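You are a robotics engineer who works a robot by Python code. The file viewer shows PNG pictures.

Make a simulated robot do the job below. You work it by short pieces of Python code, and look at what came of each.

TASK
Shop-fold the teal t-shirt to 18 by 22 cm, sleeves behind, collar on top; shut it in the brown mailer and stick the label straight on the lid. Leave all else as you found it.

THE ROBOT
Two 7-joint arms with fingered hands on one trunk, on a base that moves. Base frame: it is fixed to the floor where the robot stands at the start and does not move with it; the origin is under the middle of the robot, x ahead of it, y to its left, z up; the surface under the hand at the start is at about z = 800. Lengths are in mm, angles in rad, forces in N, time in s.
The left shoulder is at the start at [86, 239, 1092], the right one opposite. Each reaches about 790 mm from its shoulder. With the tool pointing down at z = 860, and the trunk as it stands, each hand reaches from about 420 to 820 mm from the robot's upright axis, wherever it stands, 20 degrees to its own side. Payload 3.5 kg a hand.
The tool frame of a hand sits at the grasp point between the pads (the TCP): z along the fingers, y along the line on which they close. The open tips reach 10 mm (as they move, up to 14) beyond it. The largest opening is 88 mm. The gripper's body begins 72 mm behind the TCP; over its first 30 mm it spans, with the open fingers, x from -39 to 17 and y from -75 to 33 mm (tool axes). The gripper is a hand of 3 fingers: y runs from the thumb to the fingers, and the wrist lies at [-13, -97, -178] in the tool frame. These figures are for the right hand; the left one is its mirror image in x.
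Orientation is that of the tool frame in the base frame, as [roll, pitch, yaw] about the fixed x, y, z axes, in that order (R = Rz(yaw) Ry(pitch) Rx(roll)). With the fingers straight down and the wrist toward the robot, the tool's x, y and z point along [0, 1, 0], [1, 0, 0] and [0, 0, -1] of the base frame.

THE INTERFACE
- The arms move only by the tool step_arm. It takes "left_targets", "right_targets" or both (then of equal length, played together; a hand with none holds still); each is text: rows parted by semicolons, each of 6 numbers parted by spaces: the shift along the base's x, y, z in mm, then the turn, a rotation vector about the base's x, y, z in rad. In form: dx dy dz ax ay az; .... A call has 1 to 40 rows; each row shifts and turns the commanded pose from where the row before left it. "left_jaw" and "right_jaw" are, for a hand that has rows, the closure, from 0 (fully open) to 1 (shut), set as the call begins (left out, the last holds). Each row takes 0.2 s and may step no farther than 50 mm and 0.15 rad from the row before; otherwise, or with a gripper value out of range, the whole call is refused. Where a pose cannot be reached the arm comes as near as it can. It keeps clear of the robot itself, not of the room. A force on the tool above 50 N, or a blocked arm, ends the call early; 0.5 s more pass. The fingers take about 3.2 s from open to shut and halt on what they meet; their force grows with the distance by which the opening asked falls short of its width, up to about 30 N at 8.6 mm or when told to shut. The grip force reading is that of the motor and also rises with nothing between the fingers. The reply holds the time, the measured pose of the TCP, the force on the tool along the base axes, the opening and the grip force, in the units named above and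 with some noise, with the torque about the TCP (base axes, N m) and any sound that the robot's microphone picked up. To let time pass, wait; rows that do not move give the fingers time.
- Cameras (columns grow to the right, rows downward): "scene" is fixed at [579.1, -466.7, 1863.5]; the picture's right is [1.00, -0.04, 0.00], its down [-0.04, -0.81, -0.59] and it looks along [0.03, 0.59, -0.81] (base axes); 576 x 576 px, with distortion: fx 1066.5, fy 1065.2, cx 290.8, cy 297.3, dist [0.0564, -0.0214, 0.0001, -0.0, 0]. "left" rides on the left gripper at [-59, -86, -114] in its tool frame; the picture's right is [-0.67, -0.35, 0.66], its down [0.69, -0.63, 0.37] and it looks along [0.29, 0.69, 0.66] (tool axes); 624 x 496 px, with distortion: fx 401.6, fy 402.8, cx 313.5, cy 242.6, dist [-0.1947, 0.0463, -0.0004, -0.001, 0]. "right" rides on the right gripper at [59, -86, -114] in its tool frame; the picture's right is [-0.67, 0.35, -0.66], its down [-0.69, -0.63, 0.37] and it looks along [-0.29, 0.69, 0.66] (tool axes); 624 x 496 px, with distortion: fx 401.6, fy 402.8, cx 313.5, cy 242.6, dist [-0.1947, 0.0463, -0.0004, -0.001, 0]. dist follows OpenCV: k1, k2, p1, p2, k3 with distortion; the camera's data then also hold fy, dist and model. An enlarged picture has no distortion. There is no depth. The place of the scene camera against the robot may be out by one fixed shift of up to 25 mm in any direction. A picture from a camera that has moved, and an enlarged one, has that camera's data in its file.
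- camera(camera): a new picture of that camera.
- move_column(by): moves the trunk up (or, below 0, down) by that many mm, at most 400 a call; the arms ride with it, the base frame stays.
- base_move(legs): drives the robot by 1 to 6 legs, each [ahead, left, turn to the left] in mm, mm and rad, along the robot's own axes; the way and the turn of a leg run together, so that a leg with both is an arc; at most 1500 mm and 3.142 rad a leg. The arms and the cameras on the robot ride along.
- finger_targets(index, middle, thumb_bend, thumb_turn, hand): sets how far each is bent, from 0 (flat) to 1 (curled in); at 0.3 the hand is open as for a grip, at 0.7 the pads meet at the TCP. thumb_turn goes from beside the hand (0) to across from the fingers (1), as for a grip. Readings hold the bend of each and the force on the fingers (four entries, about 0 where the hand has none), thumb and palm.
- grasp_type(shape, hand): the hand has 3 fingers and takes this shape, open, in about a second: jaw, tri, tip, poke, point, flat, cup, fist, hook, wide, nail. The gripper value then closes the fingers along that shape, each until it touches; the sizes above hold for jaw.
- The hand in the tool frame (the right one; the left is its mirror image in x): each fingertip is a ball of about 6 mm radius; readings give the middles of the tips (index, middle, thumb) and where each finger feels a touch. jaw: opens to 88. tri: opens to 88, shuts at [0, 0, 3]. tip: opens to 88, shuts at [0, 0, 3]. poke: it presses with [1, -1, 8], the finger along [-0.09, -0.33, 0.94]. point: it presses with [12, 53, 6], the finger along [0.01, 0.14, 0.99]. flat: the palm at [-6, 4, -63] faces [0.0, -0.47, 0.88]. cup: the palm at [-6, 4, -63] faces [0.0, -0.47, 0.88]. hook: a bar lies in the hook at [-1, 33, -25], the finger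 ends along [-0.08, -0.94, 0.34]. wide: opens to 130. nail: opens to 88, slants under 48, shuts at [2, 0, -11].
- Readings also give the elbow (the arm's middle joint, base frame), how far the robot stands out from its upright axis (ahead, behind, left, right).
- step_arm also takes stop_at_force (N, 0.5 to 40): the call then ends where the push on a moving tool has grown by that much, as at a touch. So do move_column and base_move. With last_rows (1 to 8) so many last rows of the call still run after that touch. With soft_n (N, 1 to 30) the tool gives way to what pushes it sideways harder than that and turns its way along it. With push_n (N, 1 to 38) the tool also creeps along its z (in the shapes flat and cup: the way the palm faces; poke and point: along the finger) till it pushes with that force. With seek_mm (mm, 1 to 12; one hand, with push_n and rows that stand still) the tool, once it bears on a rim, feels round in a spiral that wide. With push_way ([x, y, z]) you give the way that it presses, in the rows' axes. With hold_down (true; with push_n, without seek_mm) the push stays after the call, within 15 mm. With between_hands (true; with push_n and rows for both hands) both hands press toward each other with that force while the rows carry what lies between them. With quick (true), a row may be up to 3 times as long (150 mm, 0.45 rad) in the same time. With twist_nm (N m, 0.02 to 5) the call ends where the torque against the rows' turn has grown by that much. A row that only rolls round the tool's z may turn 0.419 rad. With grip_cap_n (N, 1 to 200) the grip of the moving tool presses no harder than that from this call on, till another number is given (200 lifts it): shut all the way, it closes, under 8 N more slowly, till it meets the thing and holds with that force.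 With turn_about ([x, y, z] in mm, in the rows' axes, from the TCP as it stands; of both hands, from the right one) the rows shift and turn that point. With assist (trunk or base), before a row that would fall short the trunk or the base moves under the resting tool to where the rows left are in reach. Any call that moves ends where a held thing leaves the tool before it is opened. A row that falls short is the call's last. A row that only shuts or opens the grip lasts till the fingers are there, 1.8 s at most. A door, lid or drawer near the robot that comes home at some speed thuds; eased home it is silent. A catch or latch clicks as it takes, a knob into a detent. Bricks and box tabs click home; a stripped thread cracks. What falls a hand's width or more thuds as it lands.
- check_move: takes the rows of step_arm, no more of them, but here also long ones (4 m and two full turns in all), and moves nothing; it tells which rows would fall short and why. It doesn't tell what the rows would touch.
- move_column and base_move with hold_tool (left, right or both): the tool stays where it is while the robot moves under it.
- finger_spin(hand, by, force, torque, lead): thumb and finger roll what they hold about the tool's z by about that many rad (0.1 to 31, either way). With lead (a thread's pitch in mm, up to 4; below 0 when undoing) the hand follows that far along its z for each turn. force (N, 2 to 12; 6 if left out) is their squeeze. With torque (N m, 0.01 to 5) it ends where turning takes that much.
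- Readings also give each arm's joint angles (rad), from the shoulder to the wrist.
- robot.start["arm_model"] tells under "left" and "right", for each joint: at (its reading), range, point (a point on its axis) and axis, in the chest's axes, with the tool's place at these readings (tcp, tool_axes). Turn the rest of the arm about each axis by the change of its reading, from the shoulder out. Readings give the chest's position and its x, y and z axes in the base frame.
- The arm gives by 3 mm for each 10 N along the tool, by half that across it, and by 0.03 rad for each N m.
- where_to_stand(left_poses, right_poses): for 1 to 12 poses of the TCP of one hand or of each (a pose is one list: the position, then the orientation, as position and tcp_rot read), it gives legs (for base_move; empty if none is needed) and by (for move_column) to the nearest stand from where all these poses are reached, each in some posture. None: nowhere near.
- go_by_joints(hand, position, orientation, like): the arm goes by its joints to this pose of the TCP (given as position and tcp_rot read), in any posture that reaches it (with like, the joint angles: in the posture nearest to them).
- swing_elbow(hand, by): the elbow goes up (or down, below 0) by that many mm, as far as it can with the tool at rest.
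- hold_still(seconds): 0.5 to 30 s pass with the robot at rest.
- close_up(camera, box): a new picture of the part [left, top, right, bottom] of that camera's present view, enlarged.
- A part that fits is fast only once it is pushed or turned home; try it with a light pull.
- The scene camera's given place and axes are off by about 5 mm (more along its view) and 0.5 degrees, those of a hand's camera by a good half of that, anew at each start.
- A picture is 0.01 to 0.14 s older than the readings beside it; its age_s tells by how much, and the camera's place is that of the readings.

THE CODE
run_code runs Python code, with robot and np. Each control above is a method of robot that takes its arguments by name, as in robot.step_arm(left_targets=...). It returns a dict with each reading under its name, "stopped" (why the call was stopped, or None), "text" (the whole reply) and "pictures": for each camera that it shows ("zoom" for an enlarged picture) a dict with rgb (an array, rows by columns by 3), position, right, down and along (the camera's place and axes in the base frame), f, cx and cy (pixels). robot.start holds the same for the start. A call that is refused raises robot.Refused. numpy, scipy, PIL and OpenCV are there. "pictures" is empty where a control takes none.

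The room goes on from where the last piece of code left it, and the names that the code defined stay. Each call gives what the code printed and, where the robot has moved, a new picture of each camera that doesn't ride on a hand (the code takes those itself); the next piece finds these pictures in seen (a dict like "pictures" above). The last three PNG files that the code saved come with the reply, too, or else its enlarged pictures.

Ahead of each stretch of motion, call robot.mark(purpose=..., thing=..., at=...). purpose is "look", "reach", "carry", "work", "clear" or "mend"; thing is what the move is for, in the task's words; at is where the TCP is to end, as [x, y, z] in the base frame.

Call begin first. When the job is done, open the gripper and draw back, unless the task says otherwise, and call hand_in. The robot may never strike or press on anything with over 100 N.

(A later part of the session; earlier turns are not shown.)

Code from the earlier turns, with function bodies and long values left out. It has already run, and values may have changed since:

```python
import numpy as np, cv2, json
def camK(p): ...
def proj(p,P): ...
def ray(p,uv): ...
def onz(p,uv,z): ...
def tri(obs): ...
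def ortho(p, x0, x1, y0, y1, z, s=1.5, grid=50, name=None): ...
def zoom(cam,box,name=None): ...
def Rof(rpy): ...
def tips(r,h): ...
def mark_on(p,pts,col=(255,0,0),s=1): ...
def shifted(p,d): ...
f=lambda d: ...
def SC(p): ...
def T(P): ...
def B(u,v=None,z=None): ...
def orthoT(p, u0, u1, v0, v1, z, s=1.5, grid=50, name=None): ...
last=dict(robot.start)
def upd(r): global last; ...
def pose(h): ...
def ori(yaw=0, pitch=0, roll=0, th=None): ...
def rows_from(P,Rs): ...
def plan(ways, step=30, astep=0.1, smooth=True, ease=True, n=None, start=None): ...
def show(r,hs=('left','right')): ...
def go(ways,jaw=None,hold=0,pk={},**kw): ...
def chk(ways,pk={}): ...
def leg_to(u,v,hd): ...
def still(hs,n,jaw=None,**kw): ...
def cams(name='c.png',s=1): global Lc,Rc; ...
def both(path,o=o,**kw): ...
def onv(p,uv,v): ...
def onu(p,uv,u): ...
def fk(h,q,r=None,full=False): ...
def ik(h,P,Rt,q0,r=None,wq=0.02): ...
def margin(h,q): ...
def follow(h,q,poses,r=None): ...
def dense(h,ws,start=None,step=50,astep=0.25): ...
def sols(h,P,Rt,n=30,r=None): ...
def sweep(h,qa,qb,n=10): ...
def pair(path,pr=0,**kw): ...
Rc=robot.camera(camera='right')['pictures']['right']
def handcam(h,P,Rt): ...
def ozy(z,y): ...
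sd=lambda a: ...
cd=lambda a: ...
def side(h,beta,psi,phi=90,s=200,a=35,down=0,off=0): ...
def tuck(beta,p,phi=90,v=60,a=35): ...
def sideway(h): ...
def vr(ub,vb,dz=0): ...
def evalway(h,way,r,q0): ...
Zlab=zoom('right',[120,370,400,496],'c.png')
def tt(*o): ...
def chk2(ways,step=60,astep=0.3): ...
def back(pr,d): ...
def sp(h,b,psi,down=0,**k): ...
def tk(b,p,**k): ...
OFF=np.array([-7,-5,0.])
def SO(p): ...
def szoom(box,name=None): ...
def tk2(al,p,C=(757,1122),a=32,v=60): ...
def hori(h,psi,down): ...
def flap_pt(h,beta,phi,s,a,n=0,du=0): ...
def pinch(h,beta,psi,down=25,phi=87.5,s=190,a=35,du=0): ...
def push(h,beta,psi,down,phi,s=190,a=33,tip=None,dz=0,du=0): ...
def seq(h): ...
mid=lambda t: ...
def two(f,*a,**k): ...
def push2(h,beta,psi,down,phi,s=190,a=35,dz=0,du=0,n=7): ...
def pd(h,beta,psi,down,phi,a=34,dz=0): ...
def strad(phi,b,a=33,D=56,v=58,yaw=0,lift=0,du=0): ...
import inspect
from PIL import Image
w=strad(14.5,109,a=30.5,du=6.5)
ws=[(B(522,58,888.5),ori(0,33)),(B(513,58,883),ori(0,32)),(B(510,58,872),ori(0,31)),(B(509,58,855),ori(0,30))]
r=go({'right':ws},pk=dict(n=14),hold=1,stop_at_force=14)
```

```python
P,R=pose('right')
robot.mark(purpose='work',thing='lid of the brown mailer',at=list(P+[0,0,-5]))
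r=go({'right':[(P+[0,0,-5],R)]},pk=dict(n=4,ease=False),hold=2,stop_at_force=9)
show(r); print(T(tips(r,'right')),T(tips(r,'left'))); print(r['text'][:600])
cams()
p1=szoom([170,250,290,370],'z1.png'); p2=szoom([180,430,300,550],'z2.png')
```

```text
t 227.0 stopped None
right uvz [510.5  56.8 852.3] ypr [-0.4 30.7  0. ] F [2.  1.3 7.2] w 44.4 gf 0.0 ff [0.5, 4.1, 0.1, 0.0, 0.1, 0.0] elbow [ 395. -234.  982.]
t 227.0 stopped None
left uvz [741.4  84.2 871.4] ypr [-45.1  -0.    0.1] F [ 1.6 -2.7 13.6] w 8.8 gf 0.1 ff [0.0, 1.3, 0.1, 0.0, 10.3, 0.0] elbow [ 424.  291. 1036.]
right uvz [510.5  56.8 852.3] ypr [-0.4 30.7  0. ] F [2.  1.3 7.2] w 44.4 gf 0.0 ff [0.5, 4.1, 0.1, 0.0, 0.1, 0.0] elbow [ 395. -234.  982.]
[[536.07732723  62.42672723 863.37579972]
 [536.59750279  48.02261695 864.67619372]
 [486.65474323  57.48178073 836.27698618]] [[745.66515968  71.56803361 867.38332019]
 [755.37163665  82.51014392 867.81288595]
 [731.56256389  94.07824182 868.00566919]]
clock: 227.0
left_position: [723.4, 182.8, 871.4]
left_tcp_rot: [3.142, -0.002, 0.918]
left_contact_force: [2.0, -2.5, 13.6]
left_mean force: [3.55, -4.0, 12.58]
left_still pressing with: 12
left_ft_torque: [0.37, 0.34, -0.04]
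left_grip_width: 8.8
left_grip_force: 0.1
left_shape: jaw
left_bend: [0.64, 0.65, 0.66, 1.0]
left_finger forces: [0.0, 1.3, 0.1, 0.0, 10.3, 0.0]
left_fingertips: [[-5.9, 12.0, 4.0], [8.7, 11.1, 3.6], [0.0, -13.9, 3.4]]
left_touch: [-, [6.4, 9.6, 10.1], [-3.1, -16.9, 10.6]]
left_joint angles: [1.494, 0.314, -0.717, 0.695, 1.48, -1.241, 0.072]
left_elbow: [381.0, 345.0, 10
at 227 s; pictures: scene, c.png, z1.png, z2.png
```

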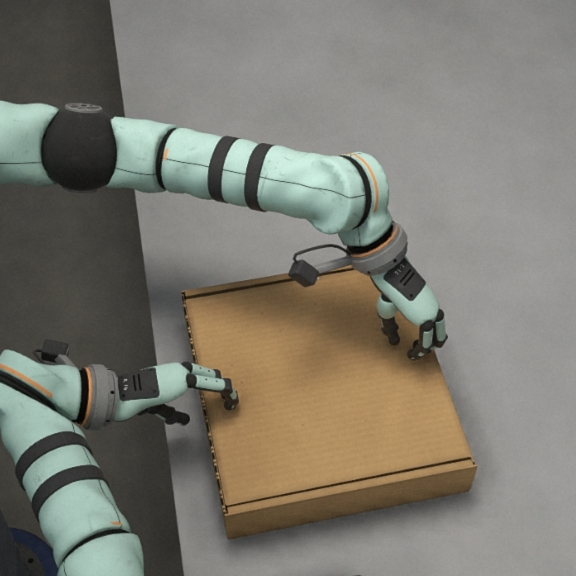

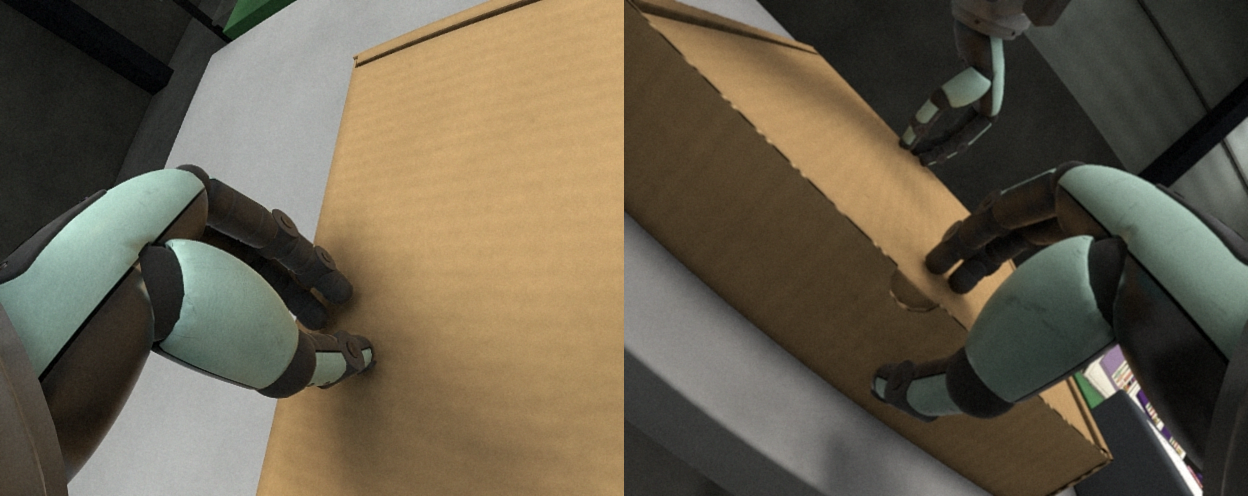

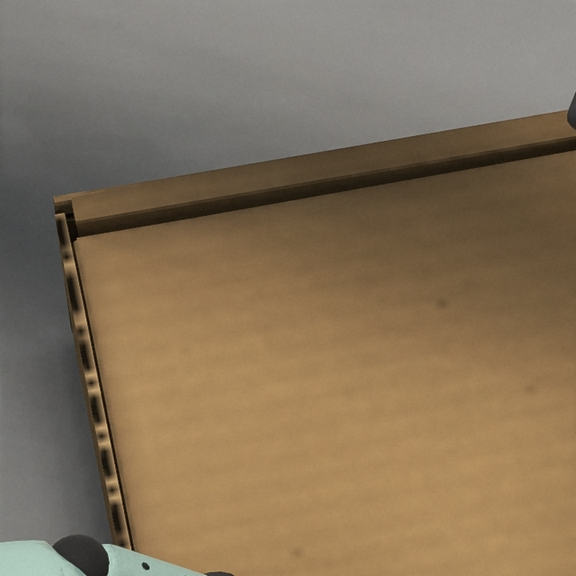

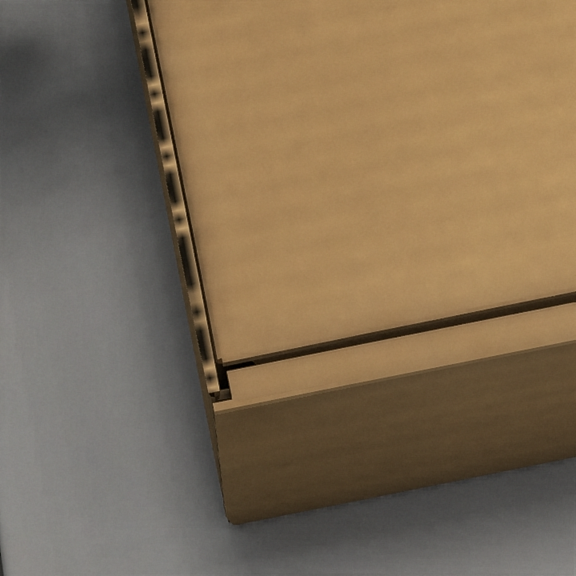

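```python
wr=[(B(503,52,880),ori(0,33)),(B(485,-20,915),ori(0,45)),(B(470,-130,920),ori(0,58)),(B(462,-215,890),ori(0,70)),(B(503,-222,878),ori(0,70))]
res=chk({'right':wr}); print(res['text'] if isinstance(res,dict) else res)
print(last['right_joint angles'])
am=robot.start['arm_model']['right']
print(am)
```

```text
right hand would fall short: row 7, 8, 9 (row 7: joint 4 at its end (1 is at the shoulder); short by 10.0 mm and 0.017 rad; another posture of the arm reaches the last pose; with assist the robot looks for a place from which the rows are in reach)
right fingertips at the last pose, as now bent (base frame): [[541.0, -145.0, 901.0], [544.0, -159.0, 902.0], [522.0, -153.0, 848.0]]
right hand would fall short: row 7, 8, 9 (row 7: joint 4 at its end (1 is at the shoulder); short by 10.0 mm and 0.017 rad; another posture of the arm reaches the last pose; with assist the robot looks for a place from which the rows are in reach)
right fingertips at the last pose, as now bent (base frame): [[541.0, -145.0, 901.0], [544.0, -159.0, 902.0], [522.0, -153.0, 848.0]]
[1.3, 0.55, -1.452, 2.154, 0.803, -2.335, 2.595]
{'at': [2.337, 0.88733, -1.85546, 2.17398, -2.24135, 1.35542, -1.65806], 'range': [[-1.15192, 2.96706], [-0.40143, 2.56563], [-2.56563, 2.56563], [0.03491, 2.51327], [-2.86234, 2.86234], [-2.86234, 2.86234], [-3.00197, 3.00197]], 'point': [[36.4, -174.2, 0.5], [50.7, -231.6, 32.7], [104.7, -264.1, 97.4], [247.4, -316.4, 246.4], [283.6, -231.8, 219.4], [310.2, -62.0, 128.4], [351.7, -62.0, 92.3]], 'axis': [[-0.0007, -0.9556, 0.2945], [0.6956, -0.2121, -0.6864], [0.5977, -0.3595, 0.7167], [-0.5556, 0.4588, 0.6934], [0.137, 0.8731, -0.4679], [-0.1889, 0.078, -0.9789], [0.7543, -0.0002, -0.6565]], 'slides': [False, False, False, False, False, False, False], 'tcp':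 [441.9, -49.3, -25.4], 'tool_axes': [[0.0021, 1.0, 0.0022], [0.9783, -0.0025, 0.2073], [0.2073, 0.0017, -0.9783]]}
at 227 s; pictures: scene
```

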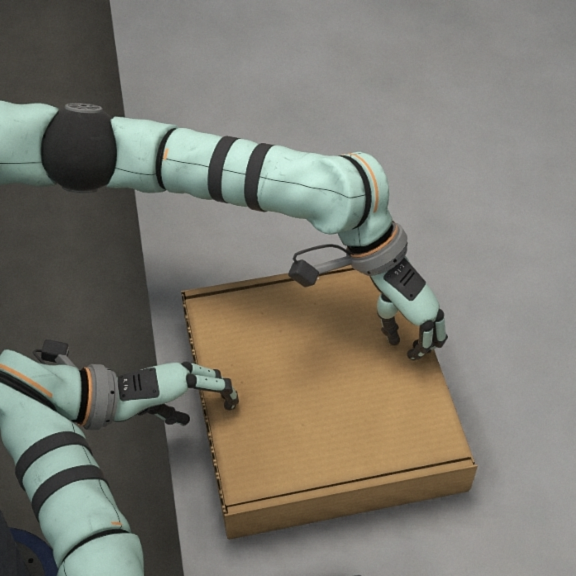

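```python
print([k for k in last if 'chest' in k or 'column' in k or 'trunk' in k]); print({k:last[k] for k in last if 'chest' in k or 'column' in k or 'trunk' in k})
wr=[(B(503,52,878),ori(0,33)),(B(492,-20,890),ori(0,45)),(B(482,-130,885),ori(0,58)),(B(472,-215,878),ori(0,68)),(B(503,-222,878),ori(0,68))]
res=chk({'right':wr})
pl=plan({'right':wr}); Ps,Rs=pl['right']
w,mm,qs=follow('right',last['right_joint angles'],list(zip(Ps,Rs)),last); print(w,mm); print(qs.round(2))
wr2=wr+[(B(500,-222,900),ori(0,68)),(B(540,-100,925),ori(0,65)),(B(598,70,915),ori(2,62)),(B(598,70,895),ori(2,60))]
res=chk({'right':wr2})
```

```text
['trunk travel left (down, up)', 'chest position', 'chest axes']
{'trunk travel left (down, up)': [-176.0, 278.0], 'chest position': [57.6, 78.8, 1096.3], 'chest axes': [[0.9705, 0.1267, -0.2049], [-0.1294, 0.9916, 0.0004], [0.2032, 0.0261, 0.9788]]}
every row is in reach
right fingertips at the last pose, as now bent (base frame): [[542.0, -145.0, 901.0], [544.0, -159.0, 902.0], [521.0, -153.0, 848.0]]
[0. 0.] [1.66 0.95 0.52 0.06 2.04 0.41 0.  ]
[[ 1.31  0.55 -1.46  2.14  0.8  -2.32  2.59]
 [ 1.3   0.55 -1.43  2.17  0.82 -2.37  2.59]
 [ 1.29  0.57 -1.41  2.22  0.82 -2.43  2.6 ]
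 [ 1.27  0.64 -1.46  2.3   0.72 -2.46  2.64]
 [ 1.26  0.76 -1.55  2.38  0.59 -2.45  2.68]
 [ 1.27  0.85 -1.65  2.43  0.46 -2.43  2.73]
 [ 1.27  0.95 -1.75  2.45  0.33 -2.4   2.78]
 [ 1.28  1.04 -1.86  2.46  0.19 -2.38  2.84]
 [ 1.28  1.12 -1.95  2.44  0.06 -2.35  2.9 ]
 [ 1.28  1.21 -2.05  2.41 -0.09 -2.33  2.98]
 [ 1.2   1.31 -2.05  2.37 -0.28 -2.24  3.  ]
 [ 1.08  1.36 -1.96  2.31 -0.41 -2.18  3.  ]
 [ 1.11  1.36 -1.94  2.27 -0.41 -2.12  3.  ]
 [ 1.13  1.36 -1.93  2.24 -0.4  -2.08  3.  ]]
every row is in reach
right fingertips at the last pose, as now bent (base frame): [[600.0, 158.0, 916.0], [603.0, 144.0, 916.0], [572.0, 148.0, 867.0]]
at 227 s; pictures: scene
```

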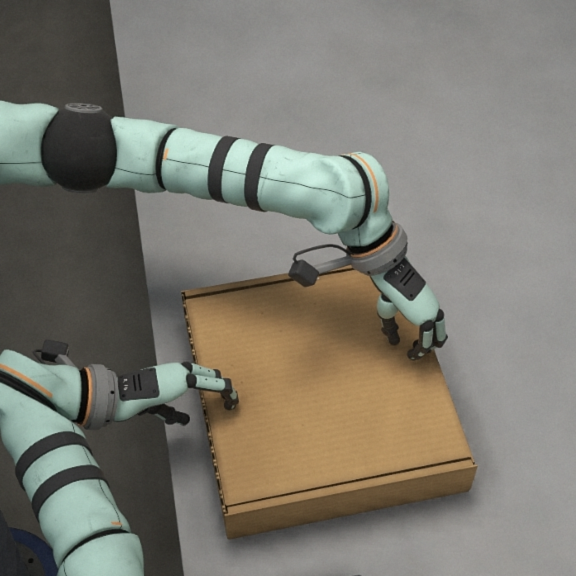

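```python
wr=[(B(503,52,878),ori(0,33)),(B(492,-20,890),ori(0,45)),(B(483,-120,886),ori(0,57))]
wl=[(B(740,86,892),ori(-45,0)),(B(725,105,920),ori(-45,3)),(B(705,125,930),ori(-45,6))]
res=chk({'right':wr,'left':wl})
if 'every row' in res['text'] and 'fall short' not in res['text']:
    robot.mark(purpose='reach',thing='label',at=list(B(503,-222,878)))
    r=go({'right':wr,'left':wl},jaw={'right':0.55},hold=1,stop_at_force=None) if False else go({'right':wr,'left':wl},jaw={'right':0.55},hold=1)
    cams(); RA=Rc
    p1=szoom([160,230,500,570],'z1.png')
```

```text
every row is in reach
left fingertips at the last pose, as now bent (base frame): [[689.0, 206.0, 921.0], [697.0, 219.0, 921.0], [672.0, 227.0, 919.0]]
right fingertips at the last pose, as now bent (base frame): [[513.0, -46.0, 905.0], [516.0, -59.0, 906.0], [482.0, -55.0, 858.0]]
t 229.8 stopped None
right uvz [ 484.5 -119.   883.4] ypr [ 0.8 56.7 -0.5] F [2.8 2.1 2.7] w 39.6 gf 0.0 ff [0.0, 0.1, 0.0, 0.1, 0.1, 0.0] elbow [ 305. -395. 1016.]
left uvz [704.8 124.9 924. ] ypr [-44.8   5.6  -0.1] F [ 3.  -1.9 -0.4] w 8.4 gf 0.0 ff [0.0, 0.0, 0.0, 0.0, 0.1, 0.0] elbow [ 409.  383. 1018.]
at 230 s; pictures: scene, c.png, z1.png
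```

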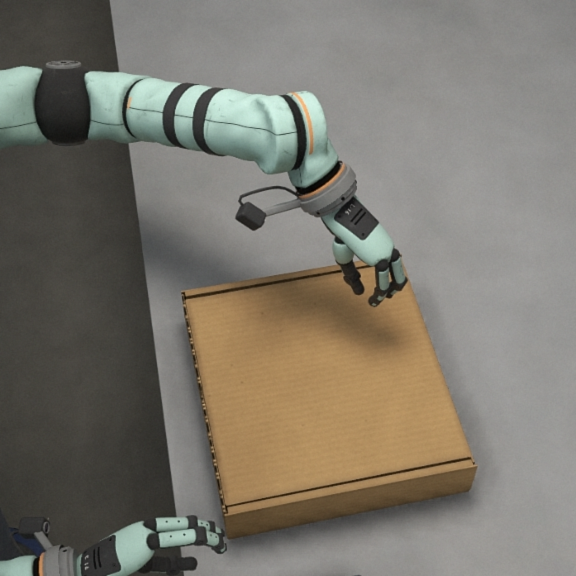

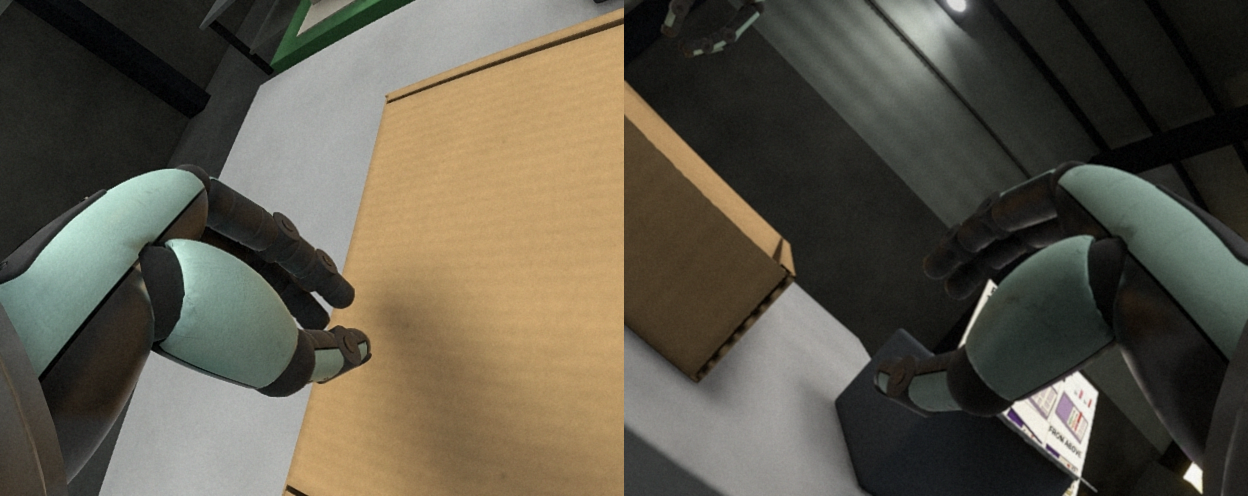

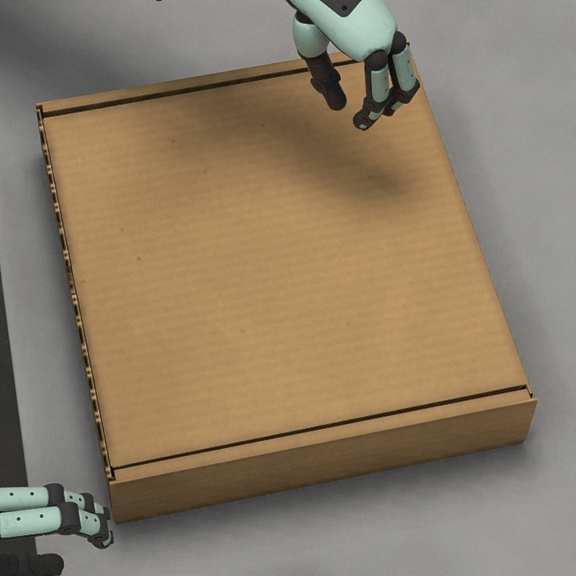

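```python
za=zoom('right',[340,360,510,496],'z1.png')
print(T(za['position']), za['rgb'].shape)
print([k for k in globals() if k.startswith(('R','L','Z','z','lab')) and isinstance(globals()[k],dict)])
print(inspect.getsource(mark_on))
```

```text
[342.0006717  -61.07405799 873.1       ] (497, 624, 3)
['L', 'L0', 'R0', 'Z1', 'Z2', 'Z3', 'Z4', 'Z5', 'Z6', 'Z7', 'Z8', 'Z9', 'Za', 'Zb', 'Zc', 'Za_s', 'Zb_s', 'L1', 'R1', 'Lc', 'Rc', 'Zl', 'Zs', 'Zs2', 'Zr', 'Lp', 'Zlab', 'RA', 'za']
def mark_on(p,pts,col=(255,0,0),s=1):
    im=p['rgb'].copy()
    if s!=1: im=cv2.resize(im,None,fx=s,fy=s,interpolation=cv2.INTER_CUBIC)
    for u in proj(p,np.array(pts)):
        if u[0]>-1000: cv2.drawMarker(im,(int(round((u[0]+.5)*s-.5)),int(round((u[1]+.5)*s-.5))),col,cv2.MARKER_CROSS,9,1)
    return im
at 230 s; pictures: z1.png
```

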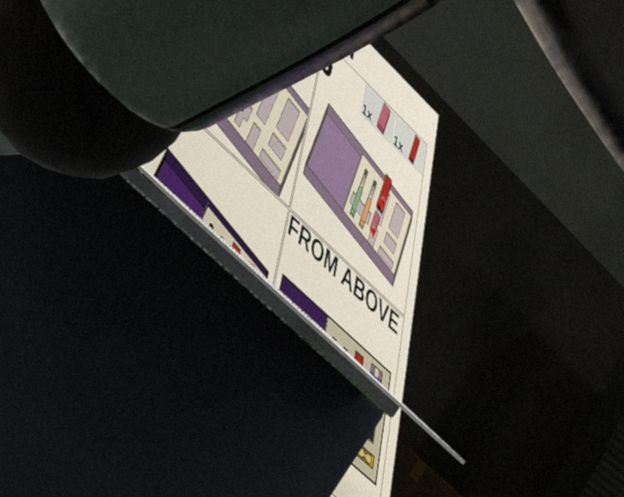

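```python
for uv in [(465,462),(400,404),(394,415),(140,168),(122,176)]:
    print(uv,[ (onv(za,uv,v)).round(1) for v in (-188,-222,-257,-275)])
print(T(Zlab['position']))
Image.fromarray(Zlab['rgb']).save('z2.png')
cams()
zl=zoom('left',[480,0,624,115],'z3.png')
```

```text
(465, 462) [array([[ 432.5, -188. ,  873.9]]), array([[ 456.7, -222. ,  874.1]]), array([[ 481.7, -257. ,  874.4]]), array([[ 494.5, -275. ,  874.5]])]
(400, 404) [array([[ 441.9, -188. ,  873.9]]), array([[ 468.6, -222. ,  874.1]]), array([[ 496.2, -257. ,  874.4]]), array([[ 510.3, -275. ,  874.5]])]
(394, 415) [array([[ 441.8, -188. ,  872.6]]), array([[ 468.5, -222. ,  872.5]]), array([[ 496. , -257. ,  872.3]]), array([[ 510.1, -275. ,  872.3]])]
(140, 168) [array([[ 499.5, -188. ,  874.4]]), array([[ 541.7, -222. ,  874.8]]), array([[ 585.1, -257. ,  875.2]]), array([[ 607.5, -275. ,  875.3]])]
(122, 176) [array([[ 501.8, -188. ,  871.6]]), array([[ 544.6, -222. ,  871.2]]), array([[ 588.6, -257. ,  870.8]]), array([[ 611.3, -275. ,  870.6]])]
[ 432.19597182 -154.50139787 1077.8       ]
at 230 s; pictures: z2.png, c.png, z3.png
```

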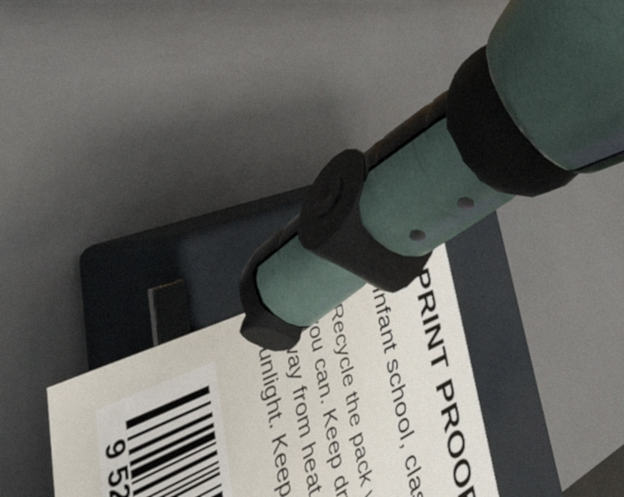

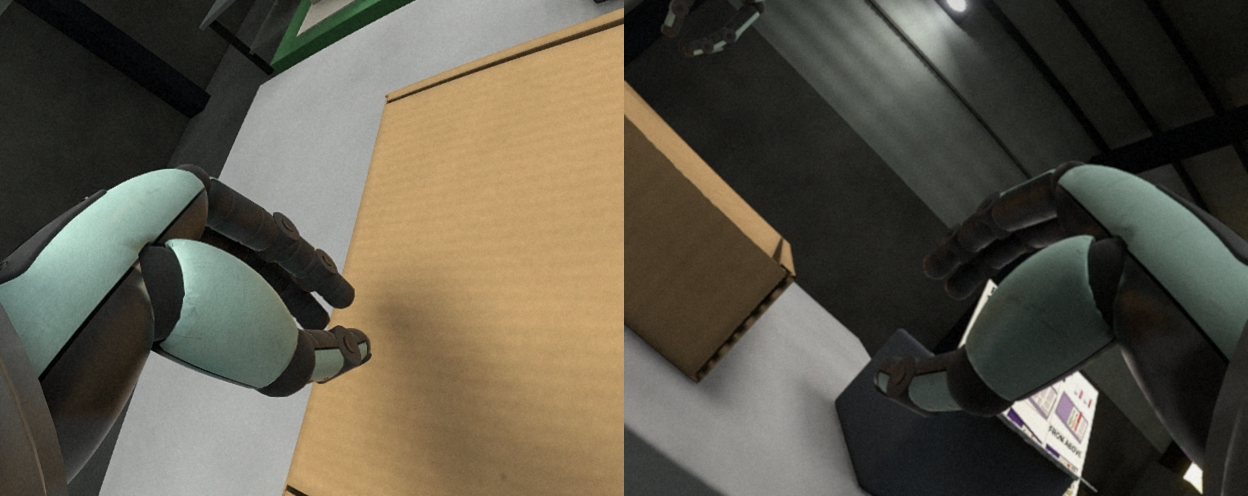

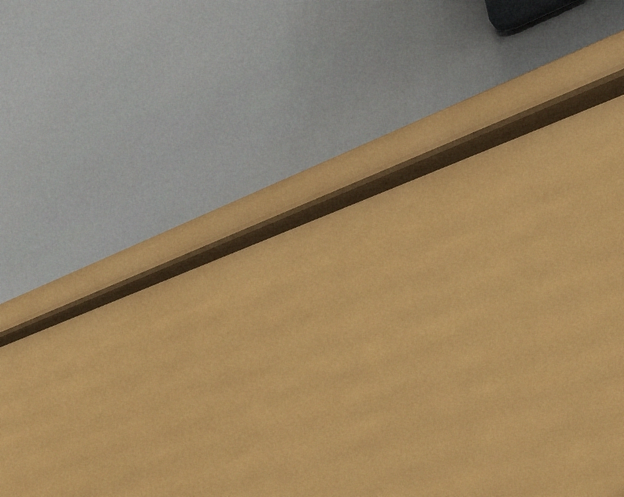

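```python
for uv in [(47,387),(53,495),(243,316),(444,243),(497,495)]:
    print(uv,onz(Zlab,uv,874.4).round(1))
print(OFF)
# mailer's front right corner as a check on the camera's heights
for uv in [(166,277),(74,381)]:
    print(uv,onu(RA,uv,511).round(1))
for pt in (72,78,84):
    wr=[(B(474,-190,879),ori(0,(57+pt)/2+4)),(B(470,-226,875),ori(0,pt)),(B(502,-226,874),ori(0,pt)),(B(498,-226,900),ori(0,pt)),(B(540,-100,930),ori(0,68)),(B(598,70,920),ori(2,62))]
    res=chk({'right':wr})
```

```text
(47, 387) [[ 511.9 -120.9  874.4]]
(53, 495) [[ 514.1 -140.3  874.4]]
(243, 316) [[ 557.7 -115.7  874.4]]
(444, 243) [[ 626.9 -107.7  874.4]]
(497, 495) [[ 635.5 -174.6  874.4]]
[-7. -5.  0.]
(166, 277) [[511.  -74.5 858.4]]
(74, 381) [[511.  -75.3 801.5]]
every row is in reach
right fingertips at the last pose, as now bent (base frame): [[597.0, 157.0, 942.0], [599.0, 143.0, 942.0], [573.0, 148.0, 896.0]]
every row is in reach
right fingertips at the last pose, as now bent (base frame): [[597.0, 157.0, 942.0], [600.0, 143.0, 942.0], [573.0, 148.0, 896.0]]
every row is in reach
right fingertips at the last pose, as now bent (base frame): [[597.0, 157.0, 942.0], [600.0, 143.0, 942.0], [573.0, 148.0, 896.0]]
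at 230 s; pictures: scene
```

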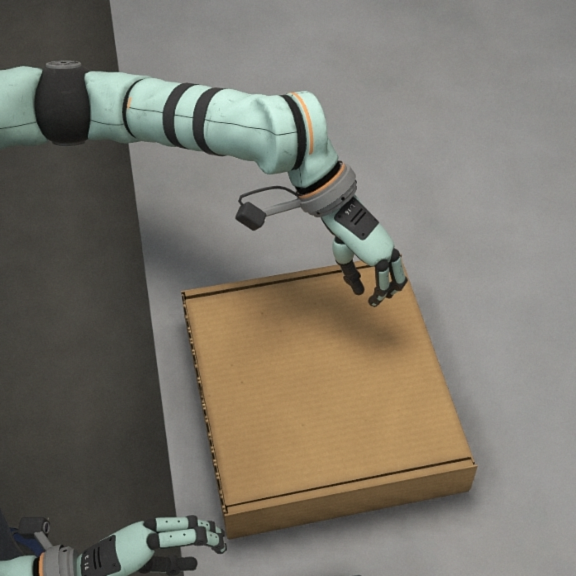

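```python
wr=[(B(474,-190,879),ori(0,71)),(B(470,-228,875),ori(-1,80))]
r=go({'right':wr},jaw={'right':0.6},hold=1)
print(T(tips(r,'right')))
cams(); RB=Rc
zb=zoom('right',[220,200,460,392],'z1.png')
```

```text
t 231.5 stopped None
right uvz [ 469.9 -227.9  875.5] ypr [-2.7 80.1  1.7] F [4.5 3.9 3.6] w 35.6 gf 0.0 ff [0.0, 0.1, 0.1, 0.1, 0.0, 0.0] elbow [ 208. -443. 1001.]
[[ 476.18056171 -223.35377717  899.31244838]
 [ 476.43976227 -237.05861423  898.74653642]
 [ 467.95222277 -228.55874242  851.6732547 ]]
at 232 s; pictures: scene, c.png, z1.png
```

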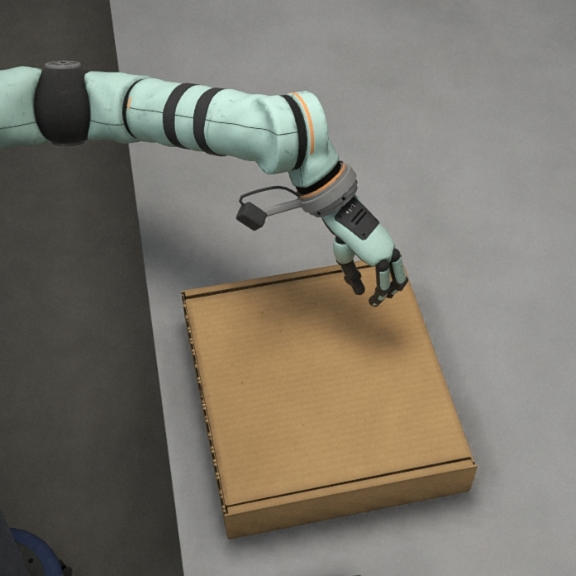

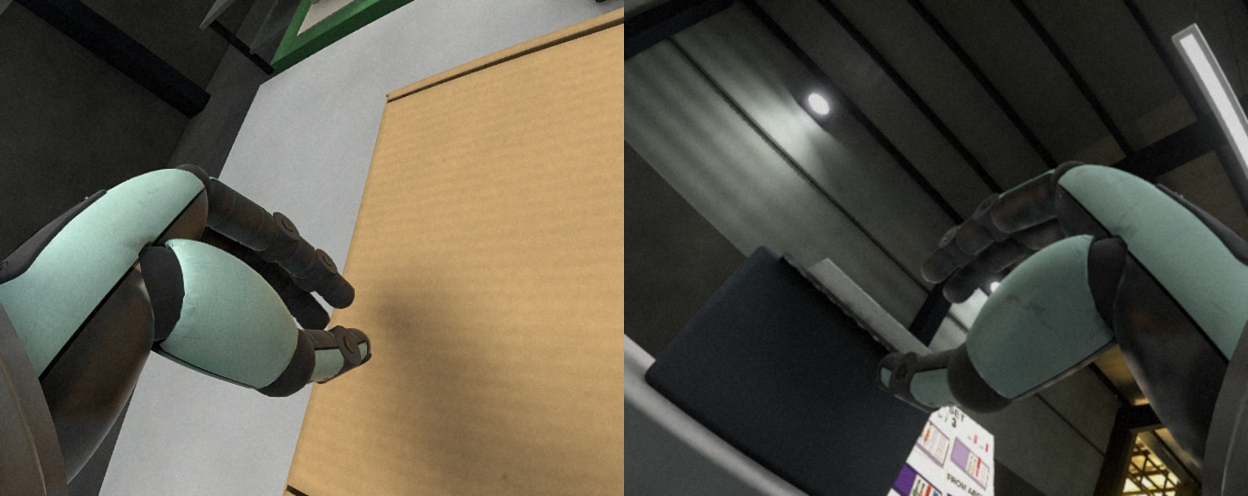

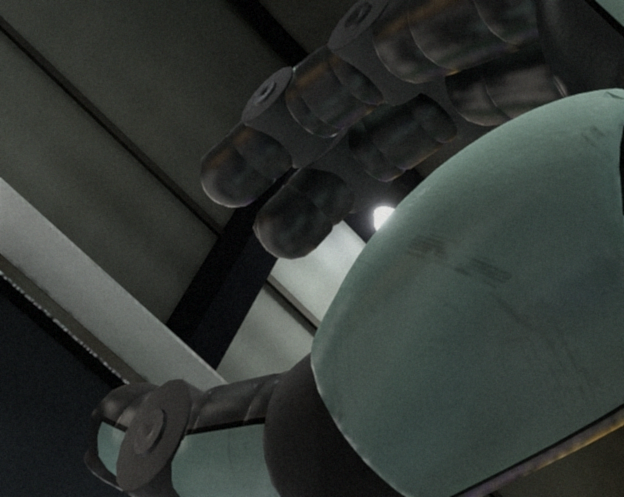

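```python
zb=zoom('right',[120,225,320,385])
im=np.clip((zb['rgb']/255.)**0.6*255,0,255).astype(np.uint8); Image.fromarray(im).resize((1248,int(im.shape[0]*2)),Image.BICUBIC).save('z1.png')
print(T(zb['position']),im.shape)
```

```text
[ 344.02093793 -166.29348835  809.9       ] (497, 624, 3)
at 232 s; pictures: z1.png
```

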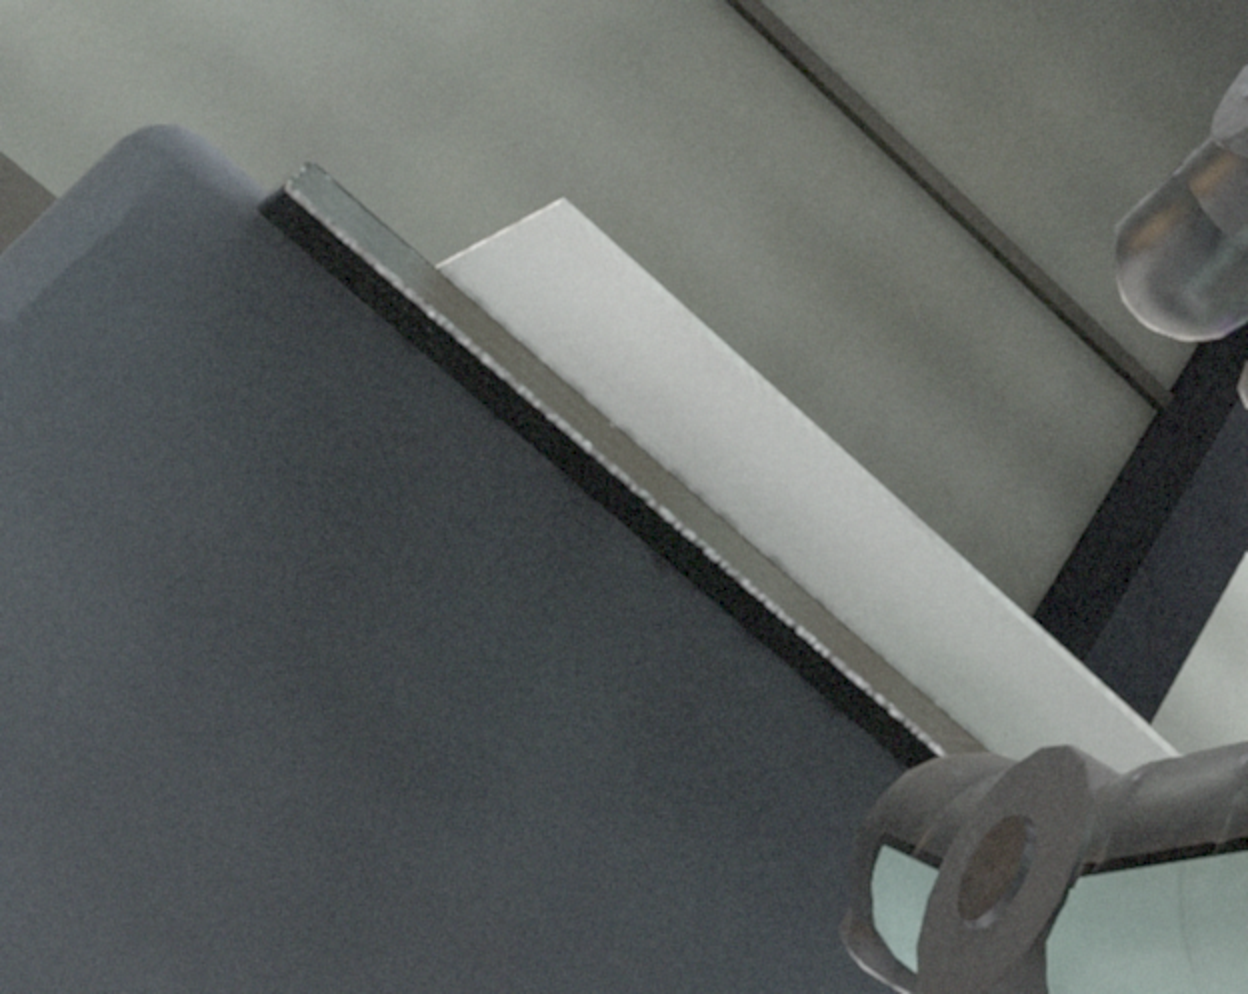

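```python
for uv in [(564,199),(437,266),(1180,757),(990,750),(310,163)]:
    print(uv,[T(onz(zb,(uv[0]/2,uv[1]/2),z)).round(1) for z in (874.4,876)])
print(tt((zb,(282,99.5)),(Zlab,(47,387))))
print(tt((zb,(155,81.5)),(Zlab,(148,288))))
im=mark_on(zb,tips(last,'right')); Image.fromarray(im).save('z1.png')
zc=zoom('right',[220,200,460,392]); Image.fromarray(mark_on(zc,tips(last,'right'))).save('z2.png')
```

```text
(564, 199) [array([[ 490.1, -189.1,  874.4]]), array([[ 493.8, -189.6,  876. ]])]
(437, 266) [array([[ 514.5, -189. ,  874.4]]), array([[ 518.8, -189.5,  876. ]])]
(1180, 757) [array([[ 490.4, -251. ,  874.4]]), array([[ 494. , -253.1,  876. ]])]
(990, 750) [array([[ 514.8, -249.1,  874.4]]), array([[ 519.1, -251.1,  876. ]])]
(310, 163) [array([[ 515.7, -177.2,  874.4]]), array([[ 520. , -177.5,  876. ]])]
(array([ 490.9, -188.8,  874.7]), [0.4, 0.4])
(array([ 514.6, -176.6,  873.9]), [0.5, 0.5])
at 232 s; pictures: z1.png, z2.png
```

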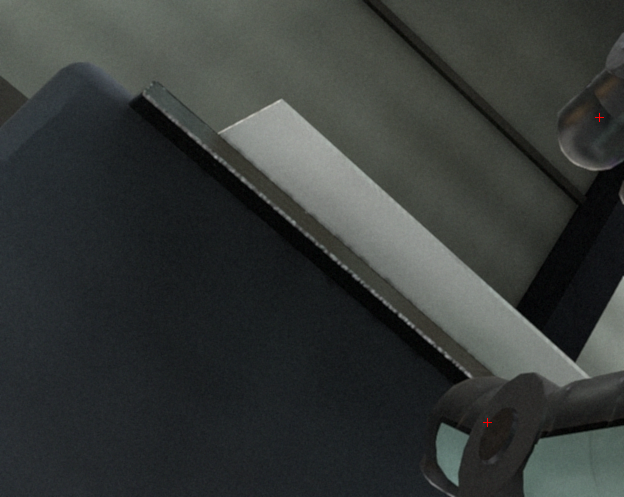

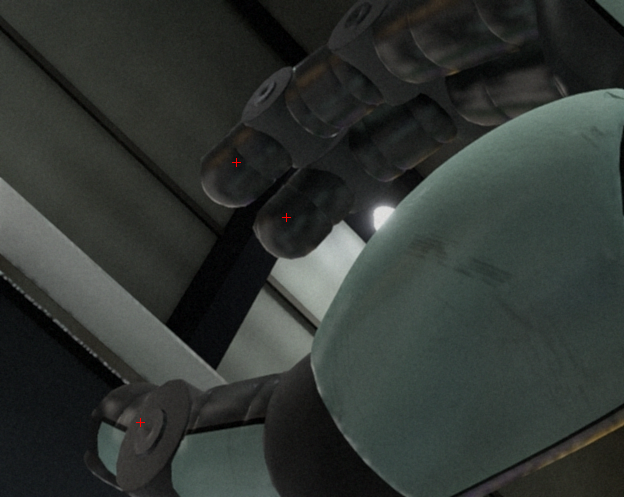

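```python
robot.mark(purpose='reach',thing='label',at=list(B(501.5,-228,877)))
r=go({'right':[(B(501.5,-228,877),ori(0,80))]},jaw={'right':0.78},pk=dict(n=5),stop_at_force=8)
if r['stopped'] is None:
    r=still(('right',),2,jaw=1.0,grip_cap_n=9)
print(T(tips(r,'right')), r['right_touch'])
cams(); zc=zoom('right',[180,220,420,412],'z1.png')
```

```text
t 233.4 stopped None
right uvz [ 502.  -228.1  876.8] ypr [ 0.6 79.8 -0.6] F [1.8 3.6 1.8] w 18.6 gf 0.1 ff [0.0, 0.1, 0.0, 0.1, 0.1, 0.1] elbow [ 215. -440. 1000.]
t 234.9 stopped None
right uvz [ 502.4 -228.   877. ] ypr [ 0.9 79.8 -1. ] F [3.2 3.7 2.6] w 0.0 gf 8.7 ff [6.3, 2.3, 0.0, 0.0, 6.6, 0.0] elbow [ 215. -440. 1000.]
[[ 504.6057841  -223.06446543  879.12662807]
 [ 505.55981023 -238.6611866   880.62400001]
 [ 503.44934781 -228.18561902  871.62686534]] [[5.2, -0.7, 4.1], [-9.5, -0.5, 2.7], [0.1, -3.2, 0.9]]
at 235 s; pictures: scene, c.png, z1.png
```

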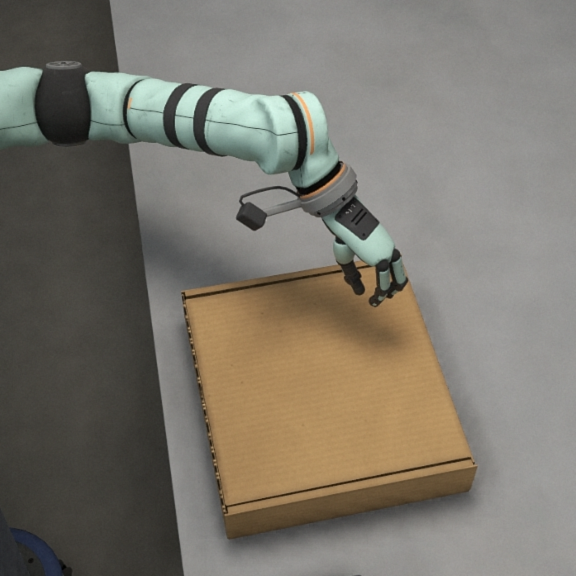

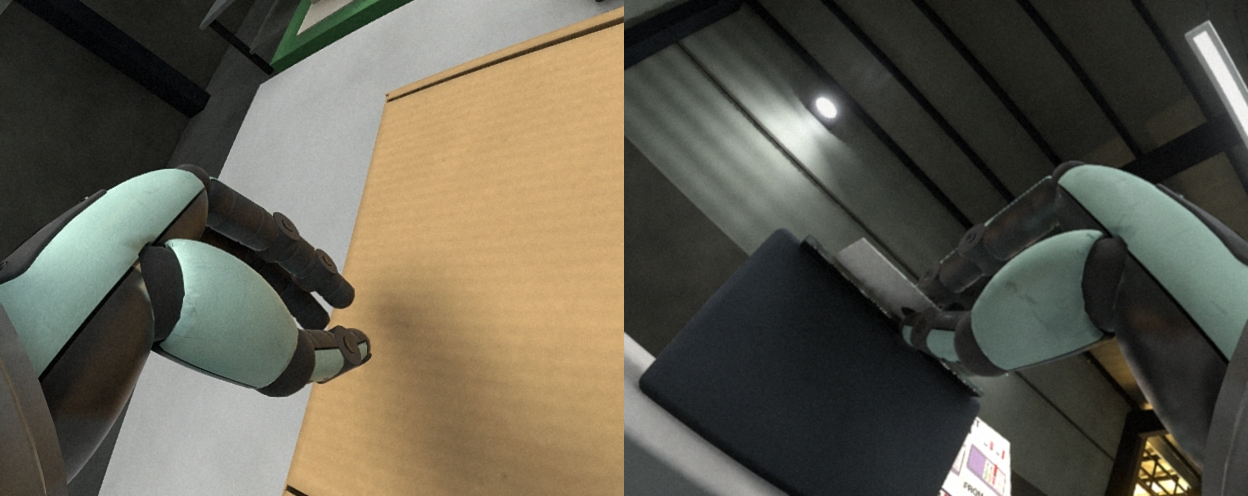

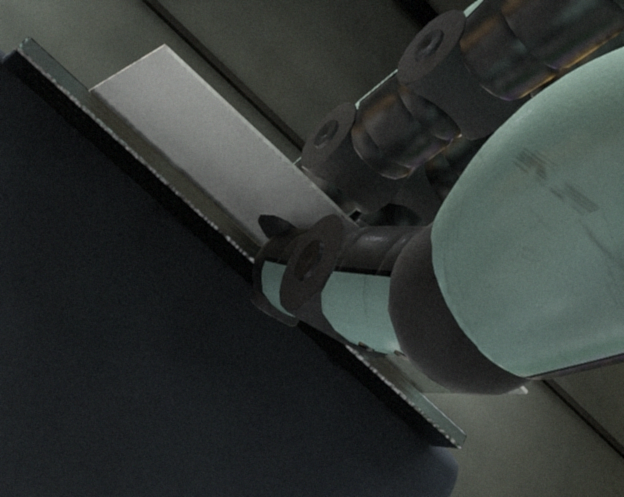

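```python
robot.mark(purpose='carry',thing='label',at=list(B(592,70,915)))
r=go({'right':[(B(499,-228,886),ori(0,80)),(B(492,-226,912),ori(0,80))]},pk=dict(n=7),stop_at_force=8)
print(T(tips(r,'right')), r['right_touch'])
cams(); zc=zoom('right',[120,160,440,416],'z1.png')
```

```text
t 236.9 stopped None
right uvz [ 491.2 -225.9  911.5] ypr [-1.6 80.2  1.3] F [3.9 3.4 1.3] w 0.0 gf 8.9 ff [5.3, 3.1, 0.1, 0.0, 8.4, 0.0] elbow [ 207. -449. 1021.]
[[ 493.68497546 -220.86227352  913.1163372 ]
 [ 495.10726008 -235.06964992  913.41224681]
 [ 492.25622245 -226.12844713  906.13306573]] [[4.9, -0.9, 2.5], [-10.4, -1.2, 1.0], [0.0, -2.3, 1.9]]
at 237 s; pictures: scene, c.png, z1.png
```

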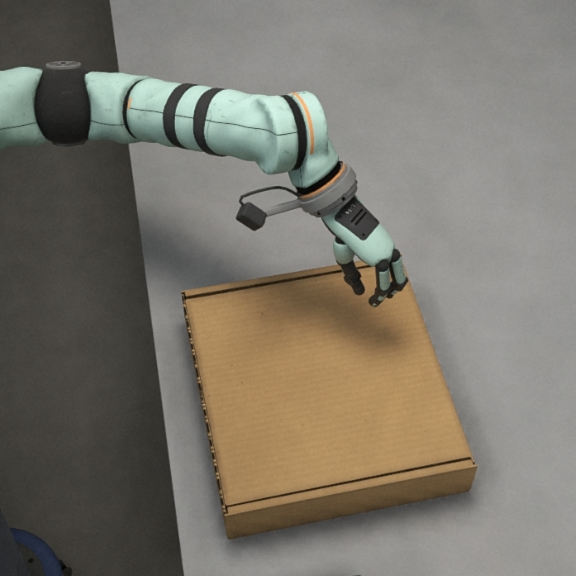

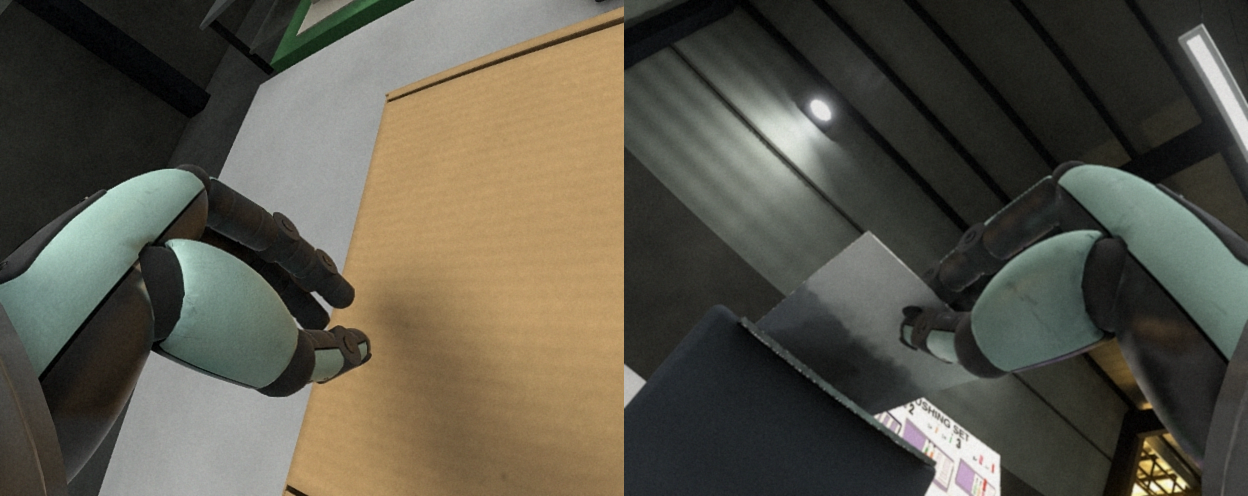

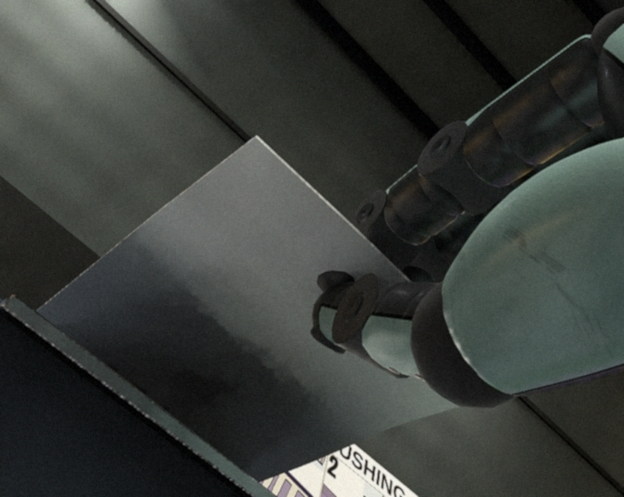

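```python
a=onv(zc,(256,137),-186.5)[0]; b=onv(zc,(38,310),-186.5)[0]
d=b-a; print(a,b,np.degrees(np.arctan2(d[2],d[0])), a+d/np.linalg.norm(d)*115)
a=onv(zc,(455,408),-266.5)[0]; b=onv(zc,(258,481),-266.5)[0]
d=b-a; print(a,b,np.degrees(np.arctan2(d[2],d[0])), a+d/np.linalg.norm(d)*115)
# lid outline from the scene camera
sp=szoom([160,230,500,570],'z1.png')
orthoT(sp,480,800,-100,240,861,s=3,grid=50,name='z2.png')
```

```text
[ 476.4991275  -186.5         911.69710324] [ 555.98290178 -186.5         882.03167423] -20.46689317595771 [ 584.23968244 -186.5         871.48550266]
[ 498.4575511  -266.5         908.97289348] [ 568.80853001 -266.5         883.99906072] -19.54430920106701 [ 606.83160329 -266.5         870.50128303]
at 237 s; pictures: z1.png, z2.png
```

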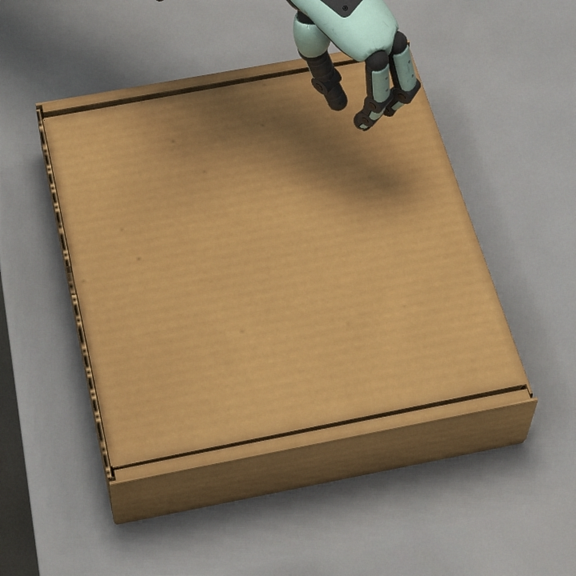

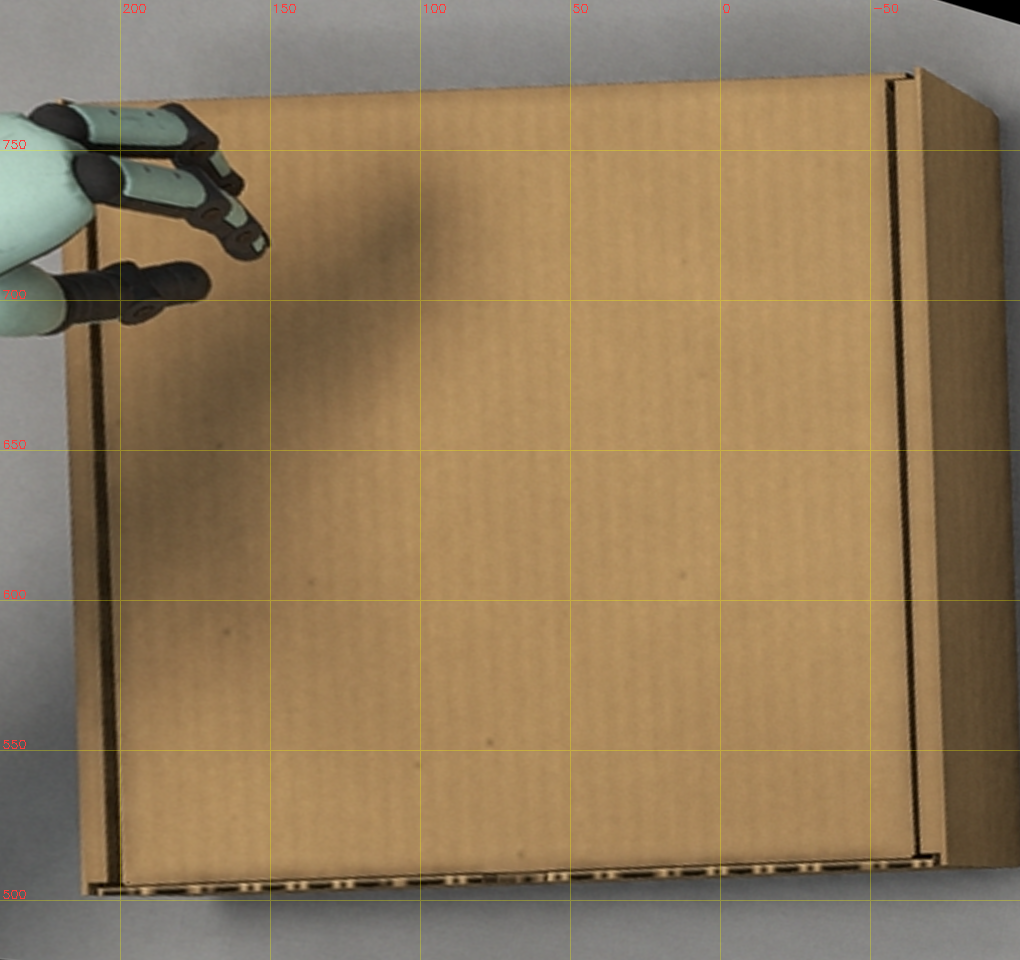

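```python
wr=[(B(497,-222,945),ori(0,80)),(B(520,-150,975),ori(0.5,78)),(B(560,-20,978),ori(1.5,75)),(B(590,68,972),ori(1.9,72))]
wl=[(B(707,128,925),ori(-55,5)),(B(712,133,925),ori(-67,4)),(B(716,138,925),ori(-79,2)),(B(718,140,925),ori(-88,0))]
res=chk({'right':wr,'left':wl})
res=chk({'left':wl+[(B(690,74,900),ori(-88,0)),(B(688,74,868),ori(-88,0)),(B(590,70,868),ori(-88,0)),(B(590,90,930),ori(-88,0))]})
res=chk({'right':wr+[(B(605,70,920),ori(1.9,66)),(B(603,70,897),ori(1.9,60)),(B(560,70,905),ori(1.9,55)),(B(500,-100,930),ori(1.9,35))]})
print(last['left_joint angles'],last['right_joint angles'])
```

```text
every row is in reach
left fingertips at the last pose, as now bent (base frame): [[690.0, 224.0, 921.0], [703.0, 227.0, 922.0], [691.0, 246.0, 922.0]]
right fingertips at the last pose, as now bent (base frame): [[578.0, 152.0, 973.0], [581.0, 138.0, 974.0], [575.0, 146.0, 966.0]]
left hand would fall short: row 9 (row 9: the arm is stretched; short by 2.0 mm and 0.07 rad; another posture of the arm reaches the last pose; with assist the robot looks for a place from which the rows are in reach)
left fingertips at the last pose, as now bent (base frame): [[569.0, 158.0, 926.0], [583.0, 160.0, 927.0], [571.0, 179.0, 927.0]]
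right hand would fall short: row 23, 24 (row 23: joint 4 at its end (1 is at the shoulder); short by 19.0 mm and 0.017 rad; the last pose is in reach with the trunk moved by 50.0 mm; with assist the robot looks for a place from which the rows are in reach)
right fingertips at the last pose, as now bent (base frame): [[512.0, -27.0, 929.0], [515.0, -41.0, 929.0], [505.0, -33.0, 925.0]]
[1.342, 0.585, -0.672, 1.248, 1.508, -1.347, 0.337] [0.644, 1.384, -1.37, 2.236, -0.756, -1.943, 2.848]
at 237 s; pictures: scene
```

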